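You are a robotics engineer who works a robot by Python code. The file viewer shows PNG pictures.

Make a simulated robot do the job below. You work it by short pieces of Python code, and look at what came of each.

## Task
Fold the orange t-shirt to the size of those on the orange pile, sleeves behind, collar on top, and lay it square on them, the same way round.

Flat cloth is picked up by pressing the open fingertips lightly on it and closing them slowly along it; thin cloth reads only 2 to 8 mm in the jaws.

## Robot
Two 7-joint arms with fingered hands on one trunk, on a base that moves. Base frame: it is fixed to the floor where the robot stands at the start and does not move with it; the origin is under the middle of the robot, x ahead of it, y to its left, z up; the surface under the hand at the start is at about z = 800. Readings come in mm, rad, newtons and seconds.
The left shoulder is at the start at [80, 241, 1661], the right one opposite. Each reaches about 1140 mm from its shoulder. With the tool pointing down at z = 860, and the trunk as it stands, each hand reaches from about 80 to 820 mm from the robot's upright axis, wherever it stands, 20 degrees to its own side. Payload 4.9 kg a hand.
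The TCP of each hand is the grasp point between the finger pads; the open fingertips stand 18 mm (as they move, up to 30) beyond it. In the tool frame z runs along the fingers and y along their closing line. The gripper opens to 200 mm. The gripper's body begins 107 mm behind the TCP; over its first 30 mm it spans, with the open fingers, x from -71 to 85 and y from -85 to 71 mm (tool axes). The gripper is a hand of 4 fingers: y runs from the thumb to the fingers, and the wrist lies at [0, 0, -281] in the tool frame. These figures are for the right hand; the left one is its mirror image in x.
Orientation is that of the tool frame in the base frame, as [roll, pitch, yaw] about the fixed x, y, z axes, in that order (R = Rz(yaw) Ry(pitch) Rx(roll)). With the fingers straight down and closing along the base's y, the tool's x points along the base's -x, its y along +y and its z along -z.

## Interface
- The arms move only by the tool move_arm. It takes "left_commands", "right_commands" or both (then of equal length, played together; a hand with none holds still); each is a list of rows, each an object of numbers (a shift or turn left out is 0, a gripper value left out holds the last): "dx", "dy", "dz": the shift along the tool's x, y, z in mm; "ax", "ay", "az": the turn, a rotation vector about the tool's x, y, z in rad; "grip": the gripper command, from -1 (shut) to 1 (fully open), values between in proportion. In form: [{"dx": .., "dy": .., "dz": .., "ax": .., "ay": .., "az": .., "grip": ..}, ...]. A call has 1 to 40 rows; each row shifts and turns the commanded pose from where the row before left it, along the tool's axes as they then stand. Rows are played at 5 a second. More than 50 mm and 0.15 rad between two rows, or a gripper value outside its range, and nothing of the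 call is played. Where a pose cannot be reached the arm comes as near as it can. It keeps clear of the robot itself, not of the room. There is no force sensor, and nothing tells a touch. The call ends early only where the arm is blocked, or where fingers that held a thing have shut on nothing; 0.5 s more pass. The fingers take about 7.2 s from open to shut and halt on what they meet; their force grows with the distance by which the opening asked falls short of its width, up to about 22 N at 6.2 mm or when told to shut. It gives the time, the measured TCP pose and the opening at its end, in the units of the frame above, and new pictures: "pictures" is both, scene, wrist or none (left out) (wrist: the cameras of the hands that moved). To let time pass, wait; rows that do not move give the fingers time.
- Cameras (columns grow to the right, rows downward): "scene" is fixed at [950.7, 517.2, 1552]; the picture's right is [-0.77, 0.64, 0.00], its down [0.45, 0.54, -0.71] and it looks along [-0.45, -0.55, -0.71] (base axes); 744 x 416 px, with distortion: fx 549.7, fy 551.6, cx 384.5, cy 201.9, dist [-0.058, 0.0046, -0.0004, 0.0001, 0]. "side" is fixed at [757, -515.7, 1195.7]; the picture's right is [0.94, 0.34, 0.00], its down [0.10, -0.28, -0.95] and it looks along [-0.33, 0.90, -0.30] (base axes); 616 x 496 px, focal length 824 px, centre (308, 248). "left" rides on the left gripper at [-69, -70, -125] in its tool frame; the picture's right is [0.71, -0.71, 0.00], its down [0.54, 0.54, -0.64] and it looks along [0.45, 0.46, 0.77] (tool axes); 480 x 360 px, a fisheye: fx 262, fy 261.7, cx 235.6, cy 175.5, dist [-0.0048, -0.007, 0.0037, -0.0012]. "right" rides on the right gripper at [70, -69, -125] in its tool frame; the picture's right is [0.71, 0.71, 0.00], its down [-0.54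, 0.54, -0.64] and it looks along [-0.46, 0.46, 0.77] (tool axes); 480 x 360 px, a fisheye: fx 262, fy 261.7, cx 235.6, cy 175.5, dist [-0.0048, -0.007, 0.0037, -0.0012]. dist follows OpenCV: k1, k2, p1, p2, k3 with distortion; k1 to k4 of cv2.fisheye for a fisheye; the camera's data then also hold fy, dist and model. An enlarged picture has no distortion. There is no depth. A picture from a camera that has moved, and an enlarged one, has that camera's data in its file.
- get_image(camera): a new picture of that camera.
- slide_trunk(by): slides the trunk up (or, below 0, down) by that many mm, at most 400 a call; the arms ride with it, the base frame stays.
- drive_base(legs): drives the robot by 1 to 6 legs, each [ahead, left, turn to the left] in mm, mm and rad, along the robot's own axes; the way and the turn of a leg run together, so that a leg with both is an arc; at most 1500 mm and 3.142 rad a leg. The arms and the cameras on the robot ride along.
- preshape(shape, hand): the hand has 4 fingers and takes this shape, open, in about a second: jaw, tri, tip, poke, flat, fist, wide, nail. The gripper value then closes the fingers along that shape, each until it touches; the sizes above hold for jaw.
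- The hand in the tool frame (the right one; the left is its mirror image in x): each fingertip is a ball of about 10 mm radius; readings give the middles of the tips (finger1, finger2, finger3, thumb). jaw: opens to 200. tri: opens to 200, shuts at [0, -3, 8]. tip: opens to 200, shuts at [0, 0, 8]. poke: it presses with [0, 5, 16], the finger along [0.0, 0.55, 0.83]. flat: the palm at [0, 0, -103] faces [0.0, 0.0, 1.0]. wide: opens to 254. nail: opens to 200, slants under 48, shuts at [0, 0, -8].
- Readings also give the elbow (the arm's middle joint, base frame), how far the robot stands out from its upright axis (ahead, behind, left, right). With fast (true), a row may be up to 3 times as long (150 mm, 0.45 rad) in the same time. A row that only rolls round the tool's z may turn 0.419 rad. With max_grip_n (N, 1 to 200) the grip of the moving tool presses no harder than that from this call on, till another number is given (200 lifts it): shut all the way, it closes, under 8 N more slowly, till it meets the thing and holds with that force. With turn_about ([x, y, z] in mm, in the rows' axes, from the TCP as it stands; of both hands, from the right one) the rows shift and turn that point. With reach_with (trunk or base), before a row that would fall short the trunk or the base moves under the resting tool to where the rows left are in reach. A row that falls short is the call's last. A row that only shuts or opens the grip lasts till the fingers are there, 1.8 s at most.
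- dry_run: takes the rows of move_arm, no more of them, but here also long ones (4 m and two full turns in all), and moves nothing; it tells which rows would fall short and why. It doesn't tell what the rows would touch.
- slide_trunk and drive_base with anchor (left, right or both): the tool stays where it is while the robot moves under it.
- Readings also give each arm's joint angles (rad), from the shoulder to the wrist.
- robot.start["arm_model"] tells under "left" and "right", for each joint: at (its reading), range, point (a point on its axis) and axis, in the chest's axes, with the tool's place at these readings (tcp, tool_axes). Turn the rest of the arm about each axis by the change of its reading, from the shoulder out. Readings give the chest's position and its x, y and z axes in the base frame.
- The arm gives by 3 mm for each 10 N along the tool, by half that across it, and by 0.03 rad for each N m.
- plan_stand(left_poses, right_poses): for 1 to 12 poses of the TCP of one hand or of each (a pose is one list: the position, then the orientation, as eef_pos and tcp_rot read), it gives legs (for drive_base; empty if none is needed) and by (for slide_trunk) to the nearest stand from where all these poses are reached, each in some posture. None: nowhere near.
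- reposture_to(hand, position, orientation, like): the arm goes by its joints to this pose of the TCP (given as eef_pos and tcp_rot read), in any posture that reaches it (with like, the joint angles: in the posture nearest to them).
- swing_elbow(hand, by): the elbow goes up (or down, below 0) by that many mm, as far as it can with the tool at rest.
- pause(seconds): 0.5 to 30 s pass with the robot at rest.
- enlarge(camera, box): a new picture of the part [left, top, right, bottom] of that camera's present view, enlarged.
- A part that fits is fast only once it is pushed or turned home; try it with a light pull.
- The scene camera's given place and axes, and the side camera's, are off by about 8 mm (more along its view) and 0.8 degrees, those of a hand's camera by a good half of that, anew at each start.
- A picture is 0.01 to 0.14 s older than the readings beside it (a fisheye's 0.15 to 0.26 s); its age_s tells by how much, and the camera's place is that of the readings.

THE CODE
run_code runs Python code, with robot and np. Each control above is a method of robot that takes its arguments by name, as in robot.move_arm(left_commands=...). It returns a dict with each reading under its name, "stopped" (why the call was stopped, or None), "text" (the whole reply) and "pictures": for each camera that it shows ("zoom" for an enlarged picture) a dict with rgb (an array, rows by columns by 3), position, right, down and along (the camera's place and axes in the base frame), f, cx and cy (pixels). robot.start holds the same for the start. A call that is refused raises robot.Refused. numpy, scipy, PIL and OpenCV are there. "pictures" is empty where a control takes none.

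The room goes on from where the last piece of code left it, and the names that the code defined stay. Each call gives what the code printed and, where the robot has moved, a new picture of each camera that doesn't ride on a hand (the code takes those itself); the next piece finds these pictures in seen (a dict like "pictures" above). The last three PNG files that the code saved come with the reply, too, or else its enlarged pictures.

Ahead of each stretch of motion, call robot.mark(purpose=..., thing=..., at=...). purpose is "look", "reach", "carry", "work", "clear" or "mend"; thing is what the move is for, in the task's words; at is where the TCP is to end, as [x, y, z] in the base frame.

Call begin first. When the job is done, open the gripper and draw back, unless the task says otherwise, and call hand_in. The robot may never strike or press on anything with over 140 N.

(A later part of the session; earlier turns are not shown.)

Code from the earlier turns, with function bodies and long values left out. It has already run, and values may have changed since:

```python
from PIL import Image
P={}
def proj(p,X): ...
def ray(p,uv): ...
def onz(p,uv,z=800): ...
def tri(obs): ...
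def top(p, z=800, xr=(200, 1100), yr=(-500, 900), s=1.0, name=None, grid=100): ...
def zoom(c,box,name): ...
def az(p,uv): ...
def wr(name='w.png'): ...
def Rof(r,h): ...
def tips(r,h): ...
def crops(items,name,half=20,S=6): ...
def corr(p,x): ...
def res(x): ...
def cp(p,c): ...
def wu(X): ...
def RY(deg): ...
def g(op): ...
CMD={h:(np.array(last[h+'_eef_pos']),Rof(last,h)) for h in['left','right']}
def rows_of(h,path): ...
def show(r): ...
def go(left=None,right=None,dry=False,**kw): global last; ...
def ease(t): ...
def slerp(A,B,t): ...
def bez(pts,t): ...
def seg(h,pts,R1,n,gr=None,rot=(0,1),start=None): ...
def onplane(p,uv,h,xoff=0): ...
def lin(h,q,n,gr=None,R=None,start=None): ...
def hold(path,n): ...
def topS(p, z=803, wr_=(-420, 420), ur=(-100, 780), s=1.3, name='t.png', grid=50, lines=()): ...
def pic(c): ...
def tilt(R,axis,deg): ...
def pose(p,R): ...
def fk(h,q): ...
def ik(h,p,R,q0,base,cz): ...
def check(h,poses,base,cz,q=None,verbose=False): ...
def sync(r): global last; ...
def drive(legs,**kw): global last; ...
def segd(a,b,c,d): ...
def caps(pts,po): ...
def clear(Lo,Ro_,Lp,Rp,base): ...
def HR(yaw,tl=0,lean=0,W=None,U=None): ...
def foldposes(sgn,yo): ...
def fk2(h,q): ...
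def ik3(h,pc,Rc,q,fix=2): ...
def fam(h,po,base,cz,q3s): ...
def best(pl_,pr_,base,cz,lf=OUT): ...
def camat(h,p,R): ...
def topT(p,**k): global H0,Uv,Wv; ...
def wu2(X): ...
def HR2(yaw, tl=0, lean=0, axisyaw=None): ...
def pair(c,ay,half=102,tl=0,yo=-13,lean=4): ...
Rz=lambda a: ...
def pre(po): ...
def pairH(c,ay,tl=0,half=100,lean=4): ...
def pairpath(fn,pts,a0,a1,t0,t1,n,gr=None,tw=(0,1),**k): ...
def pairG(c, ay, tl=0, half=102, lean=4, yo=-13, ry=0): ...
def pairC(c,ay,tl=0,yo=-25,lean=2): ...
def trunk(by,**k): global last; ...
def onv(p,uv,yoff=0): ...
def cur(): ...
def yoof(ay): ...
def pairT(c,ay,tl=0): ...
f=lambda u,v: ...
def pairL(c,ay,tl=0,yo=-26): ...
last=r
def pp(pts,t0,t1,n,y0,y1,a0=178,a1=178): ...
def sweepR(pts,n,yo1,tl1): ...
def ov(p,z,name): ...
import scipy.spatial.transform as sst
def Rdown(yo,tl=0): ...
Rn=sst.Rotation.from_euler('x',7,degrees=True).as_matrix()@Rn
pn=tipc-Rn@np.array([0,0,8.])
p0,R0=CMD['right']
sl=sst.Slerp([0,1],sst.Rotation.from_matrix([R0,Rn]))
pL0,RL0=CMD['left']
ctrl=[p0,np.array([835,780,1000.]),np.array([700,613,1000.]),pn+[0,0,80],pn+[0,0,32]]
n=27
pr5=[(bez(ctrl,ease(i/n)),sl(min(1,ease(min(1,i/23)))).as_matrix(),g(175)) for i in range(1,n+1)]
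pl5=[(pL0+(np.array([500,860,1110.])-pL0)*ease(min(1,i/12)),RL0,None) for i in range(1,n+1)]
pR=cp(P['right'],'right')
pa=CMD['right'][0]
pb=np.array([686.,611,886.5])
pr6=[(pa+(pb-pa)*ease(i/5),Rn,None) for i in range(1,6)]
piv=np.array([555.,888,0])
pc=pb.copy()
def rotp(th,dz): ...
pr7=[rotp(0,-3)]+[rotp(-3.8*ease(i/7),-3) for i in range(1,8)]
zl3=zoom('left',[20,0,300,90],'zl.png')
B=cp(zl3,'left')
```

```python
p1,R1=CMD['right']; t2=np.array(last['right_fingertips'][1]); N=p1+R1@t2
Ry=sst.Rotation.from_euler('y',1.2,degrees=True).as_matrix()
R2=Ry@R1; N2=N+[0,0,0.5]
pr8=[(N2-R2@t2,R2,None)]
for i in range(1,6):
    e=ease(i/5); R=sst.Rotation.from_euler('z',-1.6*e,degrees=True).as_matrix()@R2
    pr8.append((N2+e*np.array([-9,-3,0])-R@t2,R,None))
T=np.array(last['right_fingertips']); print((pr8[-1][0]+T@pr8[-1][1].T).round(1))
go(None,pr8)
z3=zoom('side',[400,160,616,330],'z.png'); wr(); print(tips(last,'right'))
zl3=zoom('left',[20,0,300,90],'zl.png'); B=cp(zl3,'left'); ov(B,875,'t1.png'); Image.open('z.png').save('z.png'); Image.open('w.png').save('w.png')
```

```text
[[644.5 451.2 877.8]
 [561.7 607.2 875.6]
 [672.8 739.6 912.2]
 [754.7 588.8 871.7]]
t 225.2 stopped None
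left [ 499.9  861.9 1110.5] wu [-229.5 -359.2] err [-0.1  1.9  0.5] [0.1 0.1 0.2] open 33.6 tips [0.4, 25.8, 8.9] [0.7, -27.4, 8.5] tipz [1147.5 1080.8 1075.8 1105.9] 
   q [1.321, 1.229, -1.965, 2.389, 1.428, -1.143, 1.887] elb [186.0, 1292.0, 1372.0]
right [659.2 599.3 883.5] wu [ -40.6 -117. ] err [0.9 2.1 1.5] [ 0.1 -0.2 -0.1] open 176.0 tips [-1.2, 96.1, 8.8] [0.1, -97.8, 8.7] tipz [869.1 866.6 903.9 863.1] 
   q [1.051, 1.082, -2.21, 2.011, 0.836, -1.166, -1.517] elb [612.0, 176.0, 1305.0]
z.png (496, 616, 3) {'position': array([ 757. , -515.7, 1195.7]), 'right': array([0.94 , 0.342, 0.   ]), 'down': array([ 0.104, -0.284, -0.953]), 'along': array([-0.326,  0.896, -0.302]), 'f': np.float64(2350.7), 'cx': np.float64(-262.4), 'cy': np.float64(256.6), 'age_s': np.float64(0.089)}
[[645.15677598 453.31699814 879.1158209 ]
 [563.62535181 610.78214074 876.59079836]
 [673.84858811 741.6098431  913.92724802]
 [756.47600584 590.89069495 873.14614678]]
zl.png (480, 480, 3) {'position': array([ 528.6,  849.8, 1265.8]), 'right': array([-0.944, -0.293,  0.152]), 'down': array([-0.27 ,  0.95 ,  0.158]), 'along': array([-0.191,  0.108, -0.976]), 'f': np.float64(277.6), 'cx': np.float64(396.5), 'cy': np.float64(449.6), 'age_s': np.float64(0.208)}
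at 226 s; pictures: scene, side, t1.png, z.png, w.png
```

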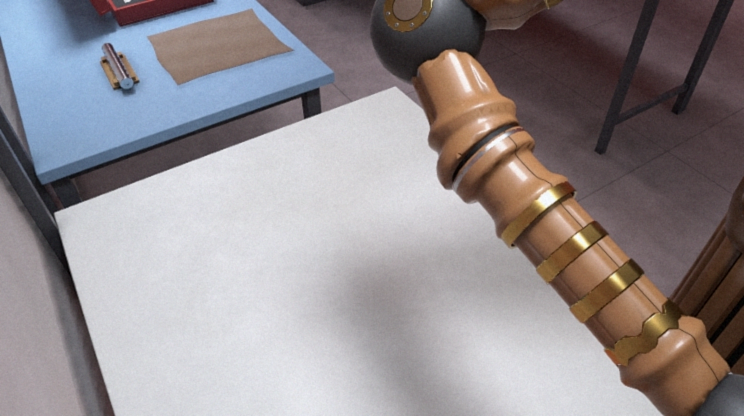

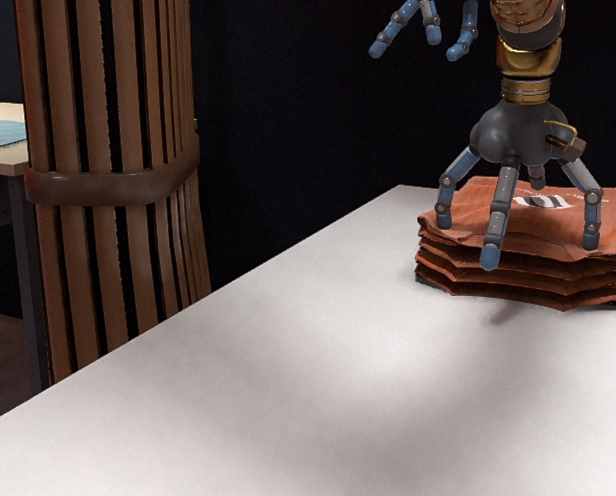

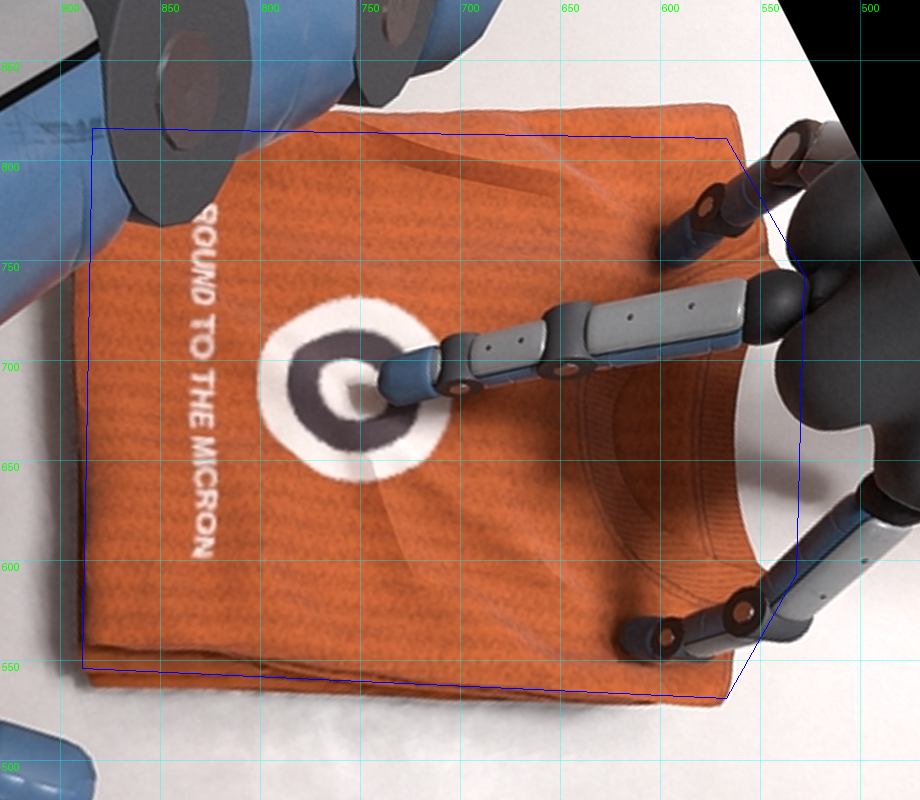

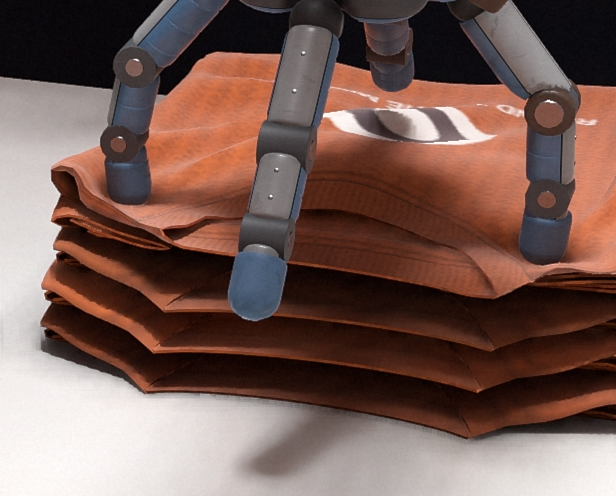

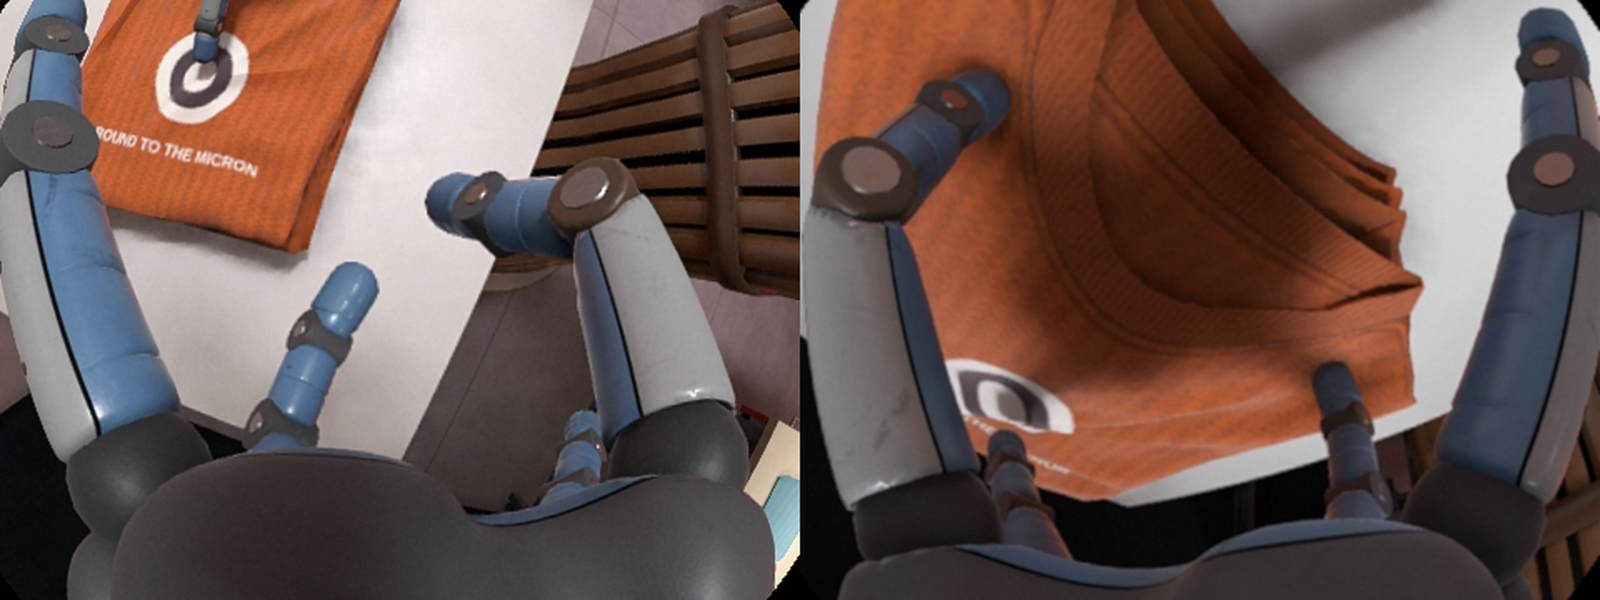

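```python
p1,R1=CMD['right']; pe=np.array([620.,480,1140])
robot.mark(purpose='clear',thing='orange t-shirt',at=pe.tolist())
n=16
ctrl=[p1,p1+[0,0,110],p1+[0,0,200],pe]
pr9=[(bez(ctrl,ease(i/n)),R1,None if i<5 else 1.0) for i in range(1,n+1)]
pL0,RL0=CMD['left']; pl9=[(pL0,RL0,1.0)]*n
d=robot.dry_run(left_commands=rows_of('left',pl9)[0],right_commands=rows_of('right',pr9)[0]); print(d['text'])
print([p[0].round().tolist() for p in pr9[:6]])
if 'every row' in d['text']:
    go(pl9,pr9)
    z3=zoom('side',[400,160,616,330],'z.png'); wr()
    zl3=zoom('left',[20,0,300,90],'zl.png'); B=cp(zl3,'left'); ov(B,875,'t1.png'); Image.open('z.png').save('z.png'); Image.open('w.png').save('w.png')
```

```text
every row is in reach
left fingertips at the last pose, as now bent (base frame): [[631.0, 817.0, 1158.0], [511.0, 877.0, 1090.0], [368.0, 921.0, 1084.0], [488.0, 837.0, 1116.0]]
right fingertips at the last pose, as now bent (base frame): [[605.0, 335.0, 1134.0], [521.0, 491.0, 1133.0], [633.0, 624.0, 1170.0], [716.0, 473.0, 1129.0]]
[[658.0, 597.0, 886.0], [658.0, 597.0, 896.0], [658.0, 597.0, 912.0], [658.0, 597.0, 932.0], [658.0, 596.0, 955.0], [657.0, 594.0, 980.0]]
t 230.9 stopped None
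left [ 499.3  861.8 1110. ] wu [-230.1 -359. ] err [-0.7  1.8  0. ] [0.1 0.1 0.2] open 199.8 tips [0.3, 109.8, 7.7] [-0.3, -109.5, 8.7] tipz [1147.  1042.2 1075.3 1143.8] 
   q [1.323, 1.229, -1.967, 2.388, 1.428, -1.143, 1.883] elb [185.0, 1292.0, 1372.0]
right [ 619.5  480.4 1138.6] wu [-66.2   5.8] err [-0.5  0.4 -1.4] [-0.1 -0.  -0.1] open 199.1 tips [0.1, 109.9, 8.8] [-0.3, -109.9, 8.4] tipz [1124.7 1122.1 1158.6 1118. ] 
   q [1.386, 1.449, -1.913, 2.548, 1.232, -1.367, -1.55] elb [549.0, 40.0, 1468.0]
z.png (496, 616, 3) {'position': array([ 757. , -515.7, 1195.7]), 'right': array([0.94 , 0.342, 0.   ]), 'down': array([ 0.104, -0.284, -0.953]), 'along': array([-0.326,  0.896, -0.302]), 'f': np.float64(2350.7), 'cx': np.float64(-262.4), 'cy': np.float64(256.6), 'age_s': np.float64(0.038)}
zl.png (480, 480, 3) {'position': array([ 527.8,  849.6, 1265.4]), 'right': array([-0.944, -0.293,  0.152]), 'down': array([-0.27 ,  0.95 ,  0.159]), 'along': array([-0.191,  0.109, -0.976]), 'f': np.float64(277.6), 'cx': np.float64(396.5), 'cy': np.float64(449.6), 'age_s': np.float64(0.208)}
at 231 s; pictures: scene, side, t1.png, z.png, w.png
```

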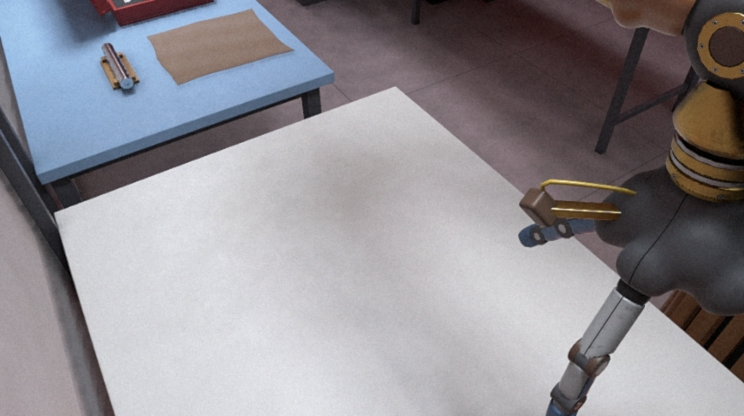

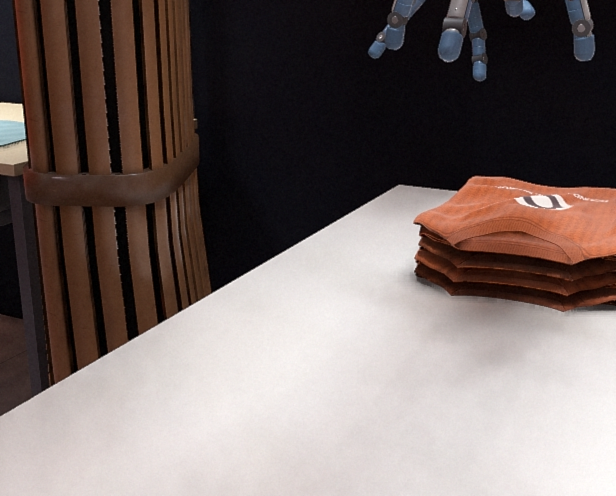

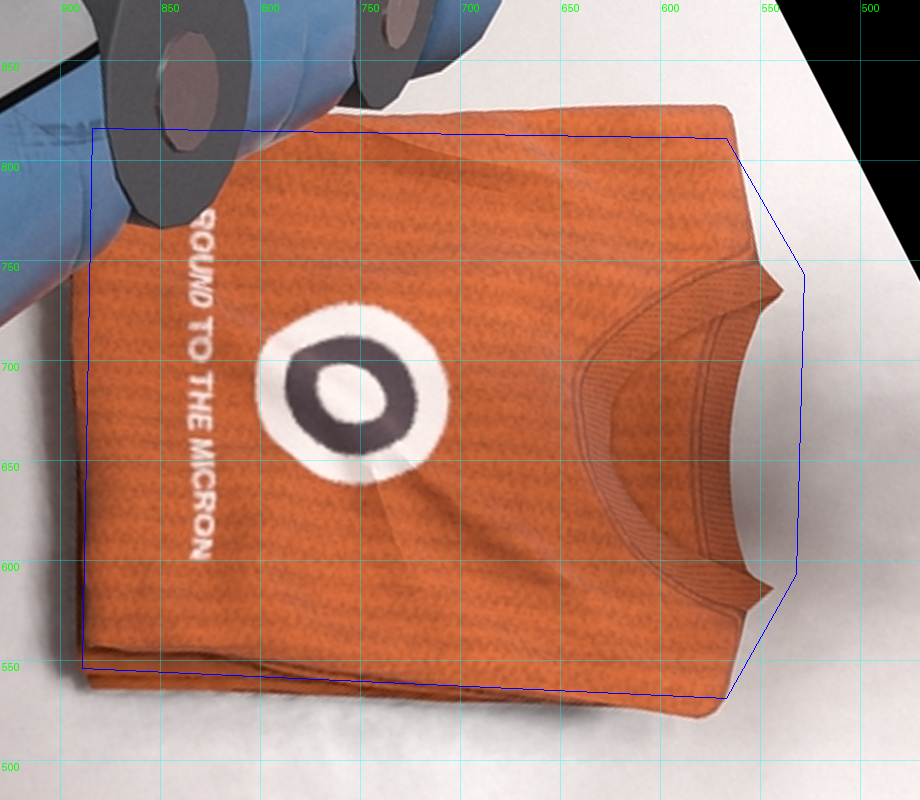

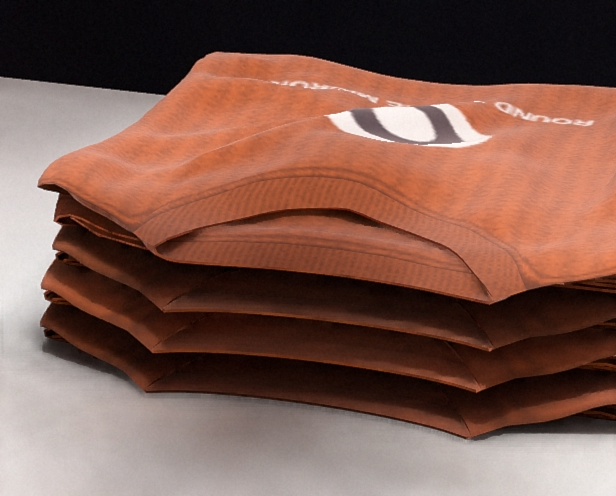

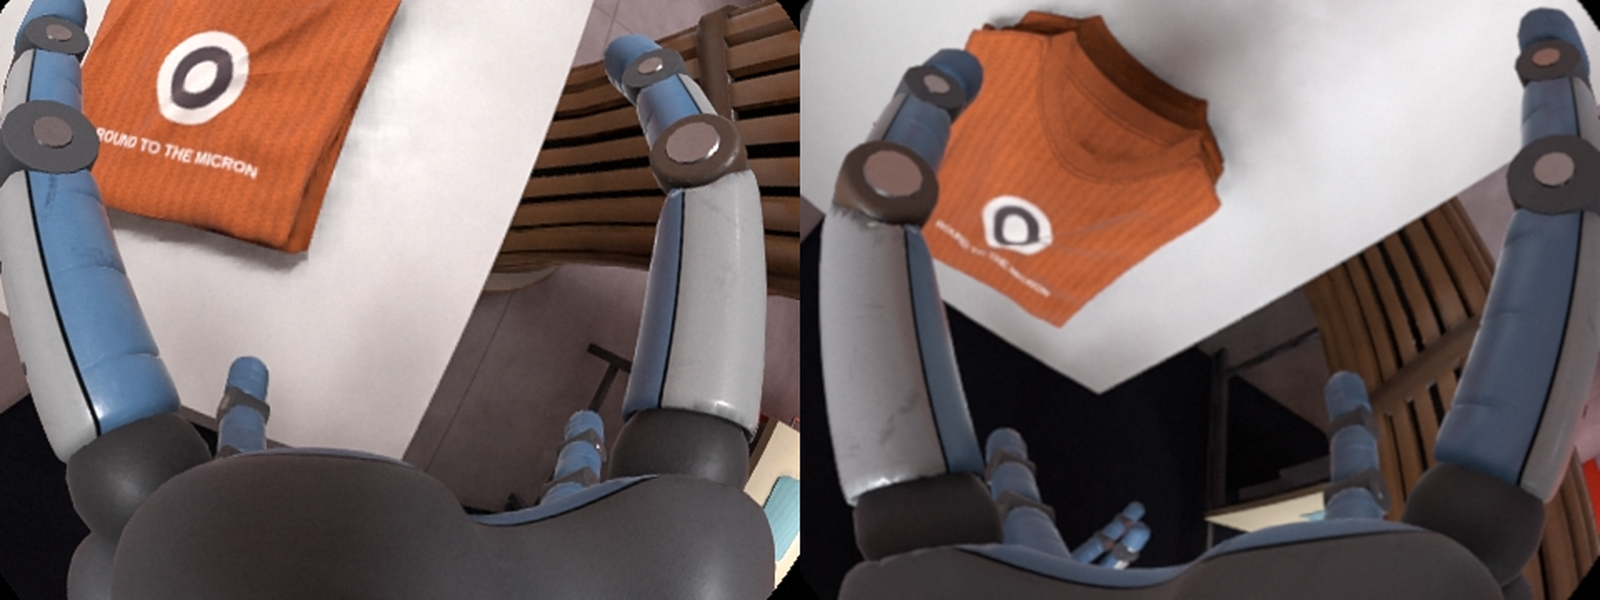

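```python
zr3=zoom('right',[40,0,290,210],'zr.png'); A=cp(zr3,'right'); print(A['position'])
ov(A,875,'t2.png')
zr4=zoom('right',[80,0,190,70],'zr4.png')
```

```text
zr.png (480, 480, 3) {'position': array([ 681.8,  389.9, 1253.8]), 'right': array([-0.773, -0.63 , -0.071]), 'down': array([-0.481,  0.51 ,  0.713]), 'along': array([-0.413,  0.585, -0.698]), 'f': np.float64(332.2), 'cx': np.float64(396.2), 'cy': np.float64(390.2), 'age_s': np.float64(0.196)}
[ 682.30007307  391.6428686  1252.5264567 ]
zr4.png (480, 480, 3) {'position': array([ 681.8,  389.9, 1253.8]), 'right': array([-0.773, -0.63 , -0.071]), 'down': array([-0.481,  0.51 ,  0.713]), 'along': array([-0.413,  0.585, -0.698]), 'f': np.float64(735.2), 'cx': np.float64(616.8), 'cy': np.float64(746.9), 'age_s': np.float64(0.196)}
at 231 s; pictures: zr.png, t2.png, zr4.png
```

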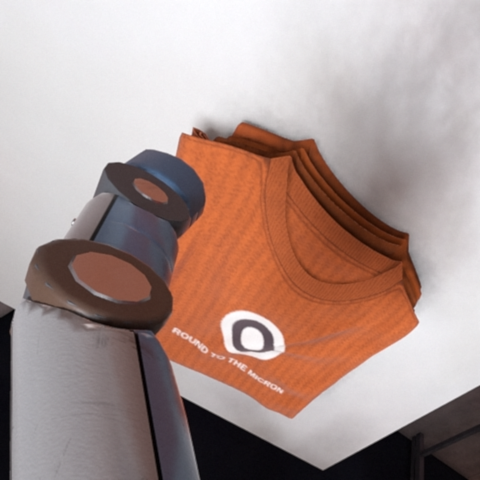

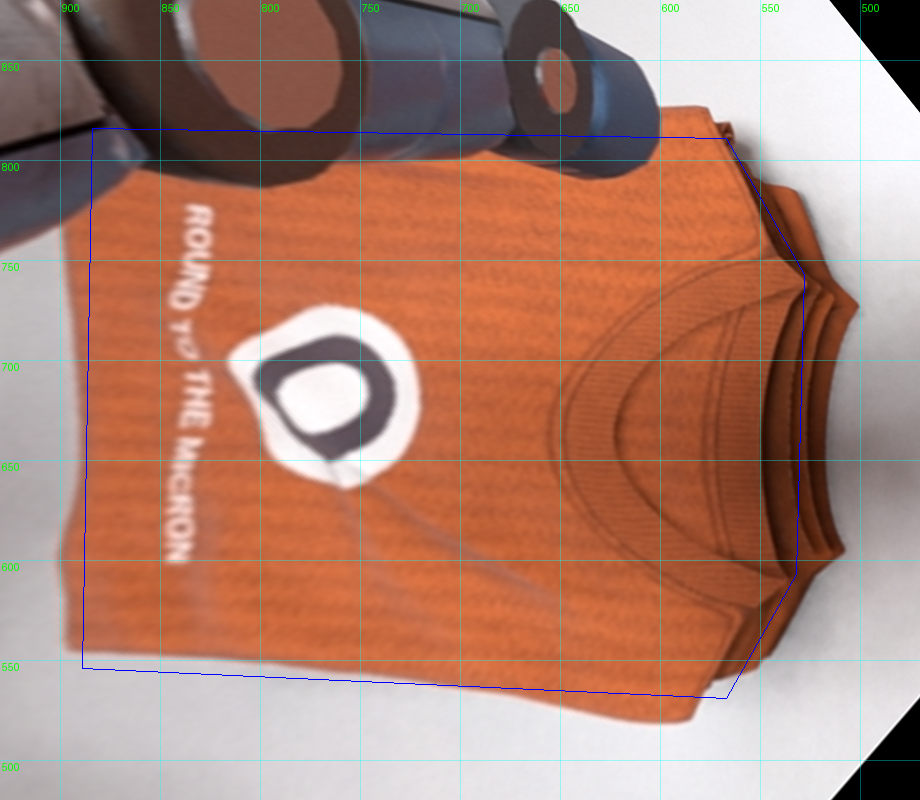

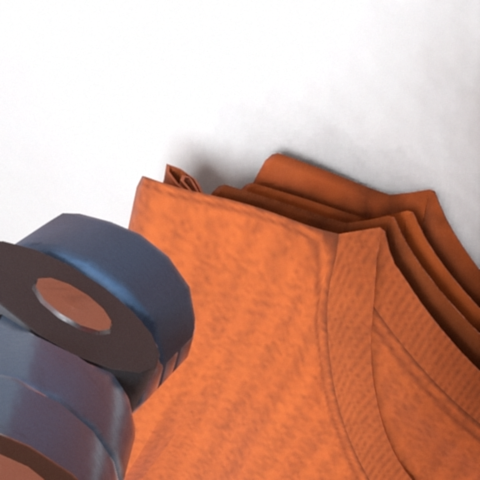

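Request:
hand_in()

```text
Handed in.
```

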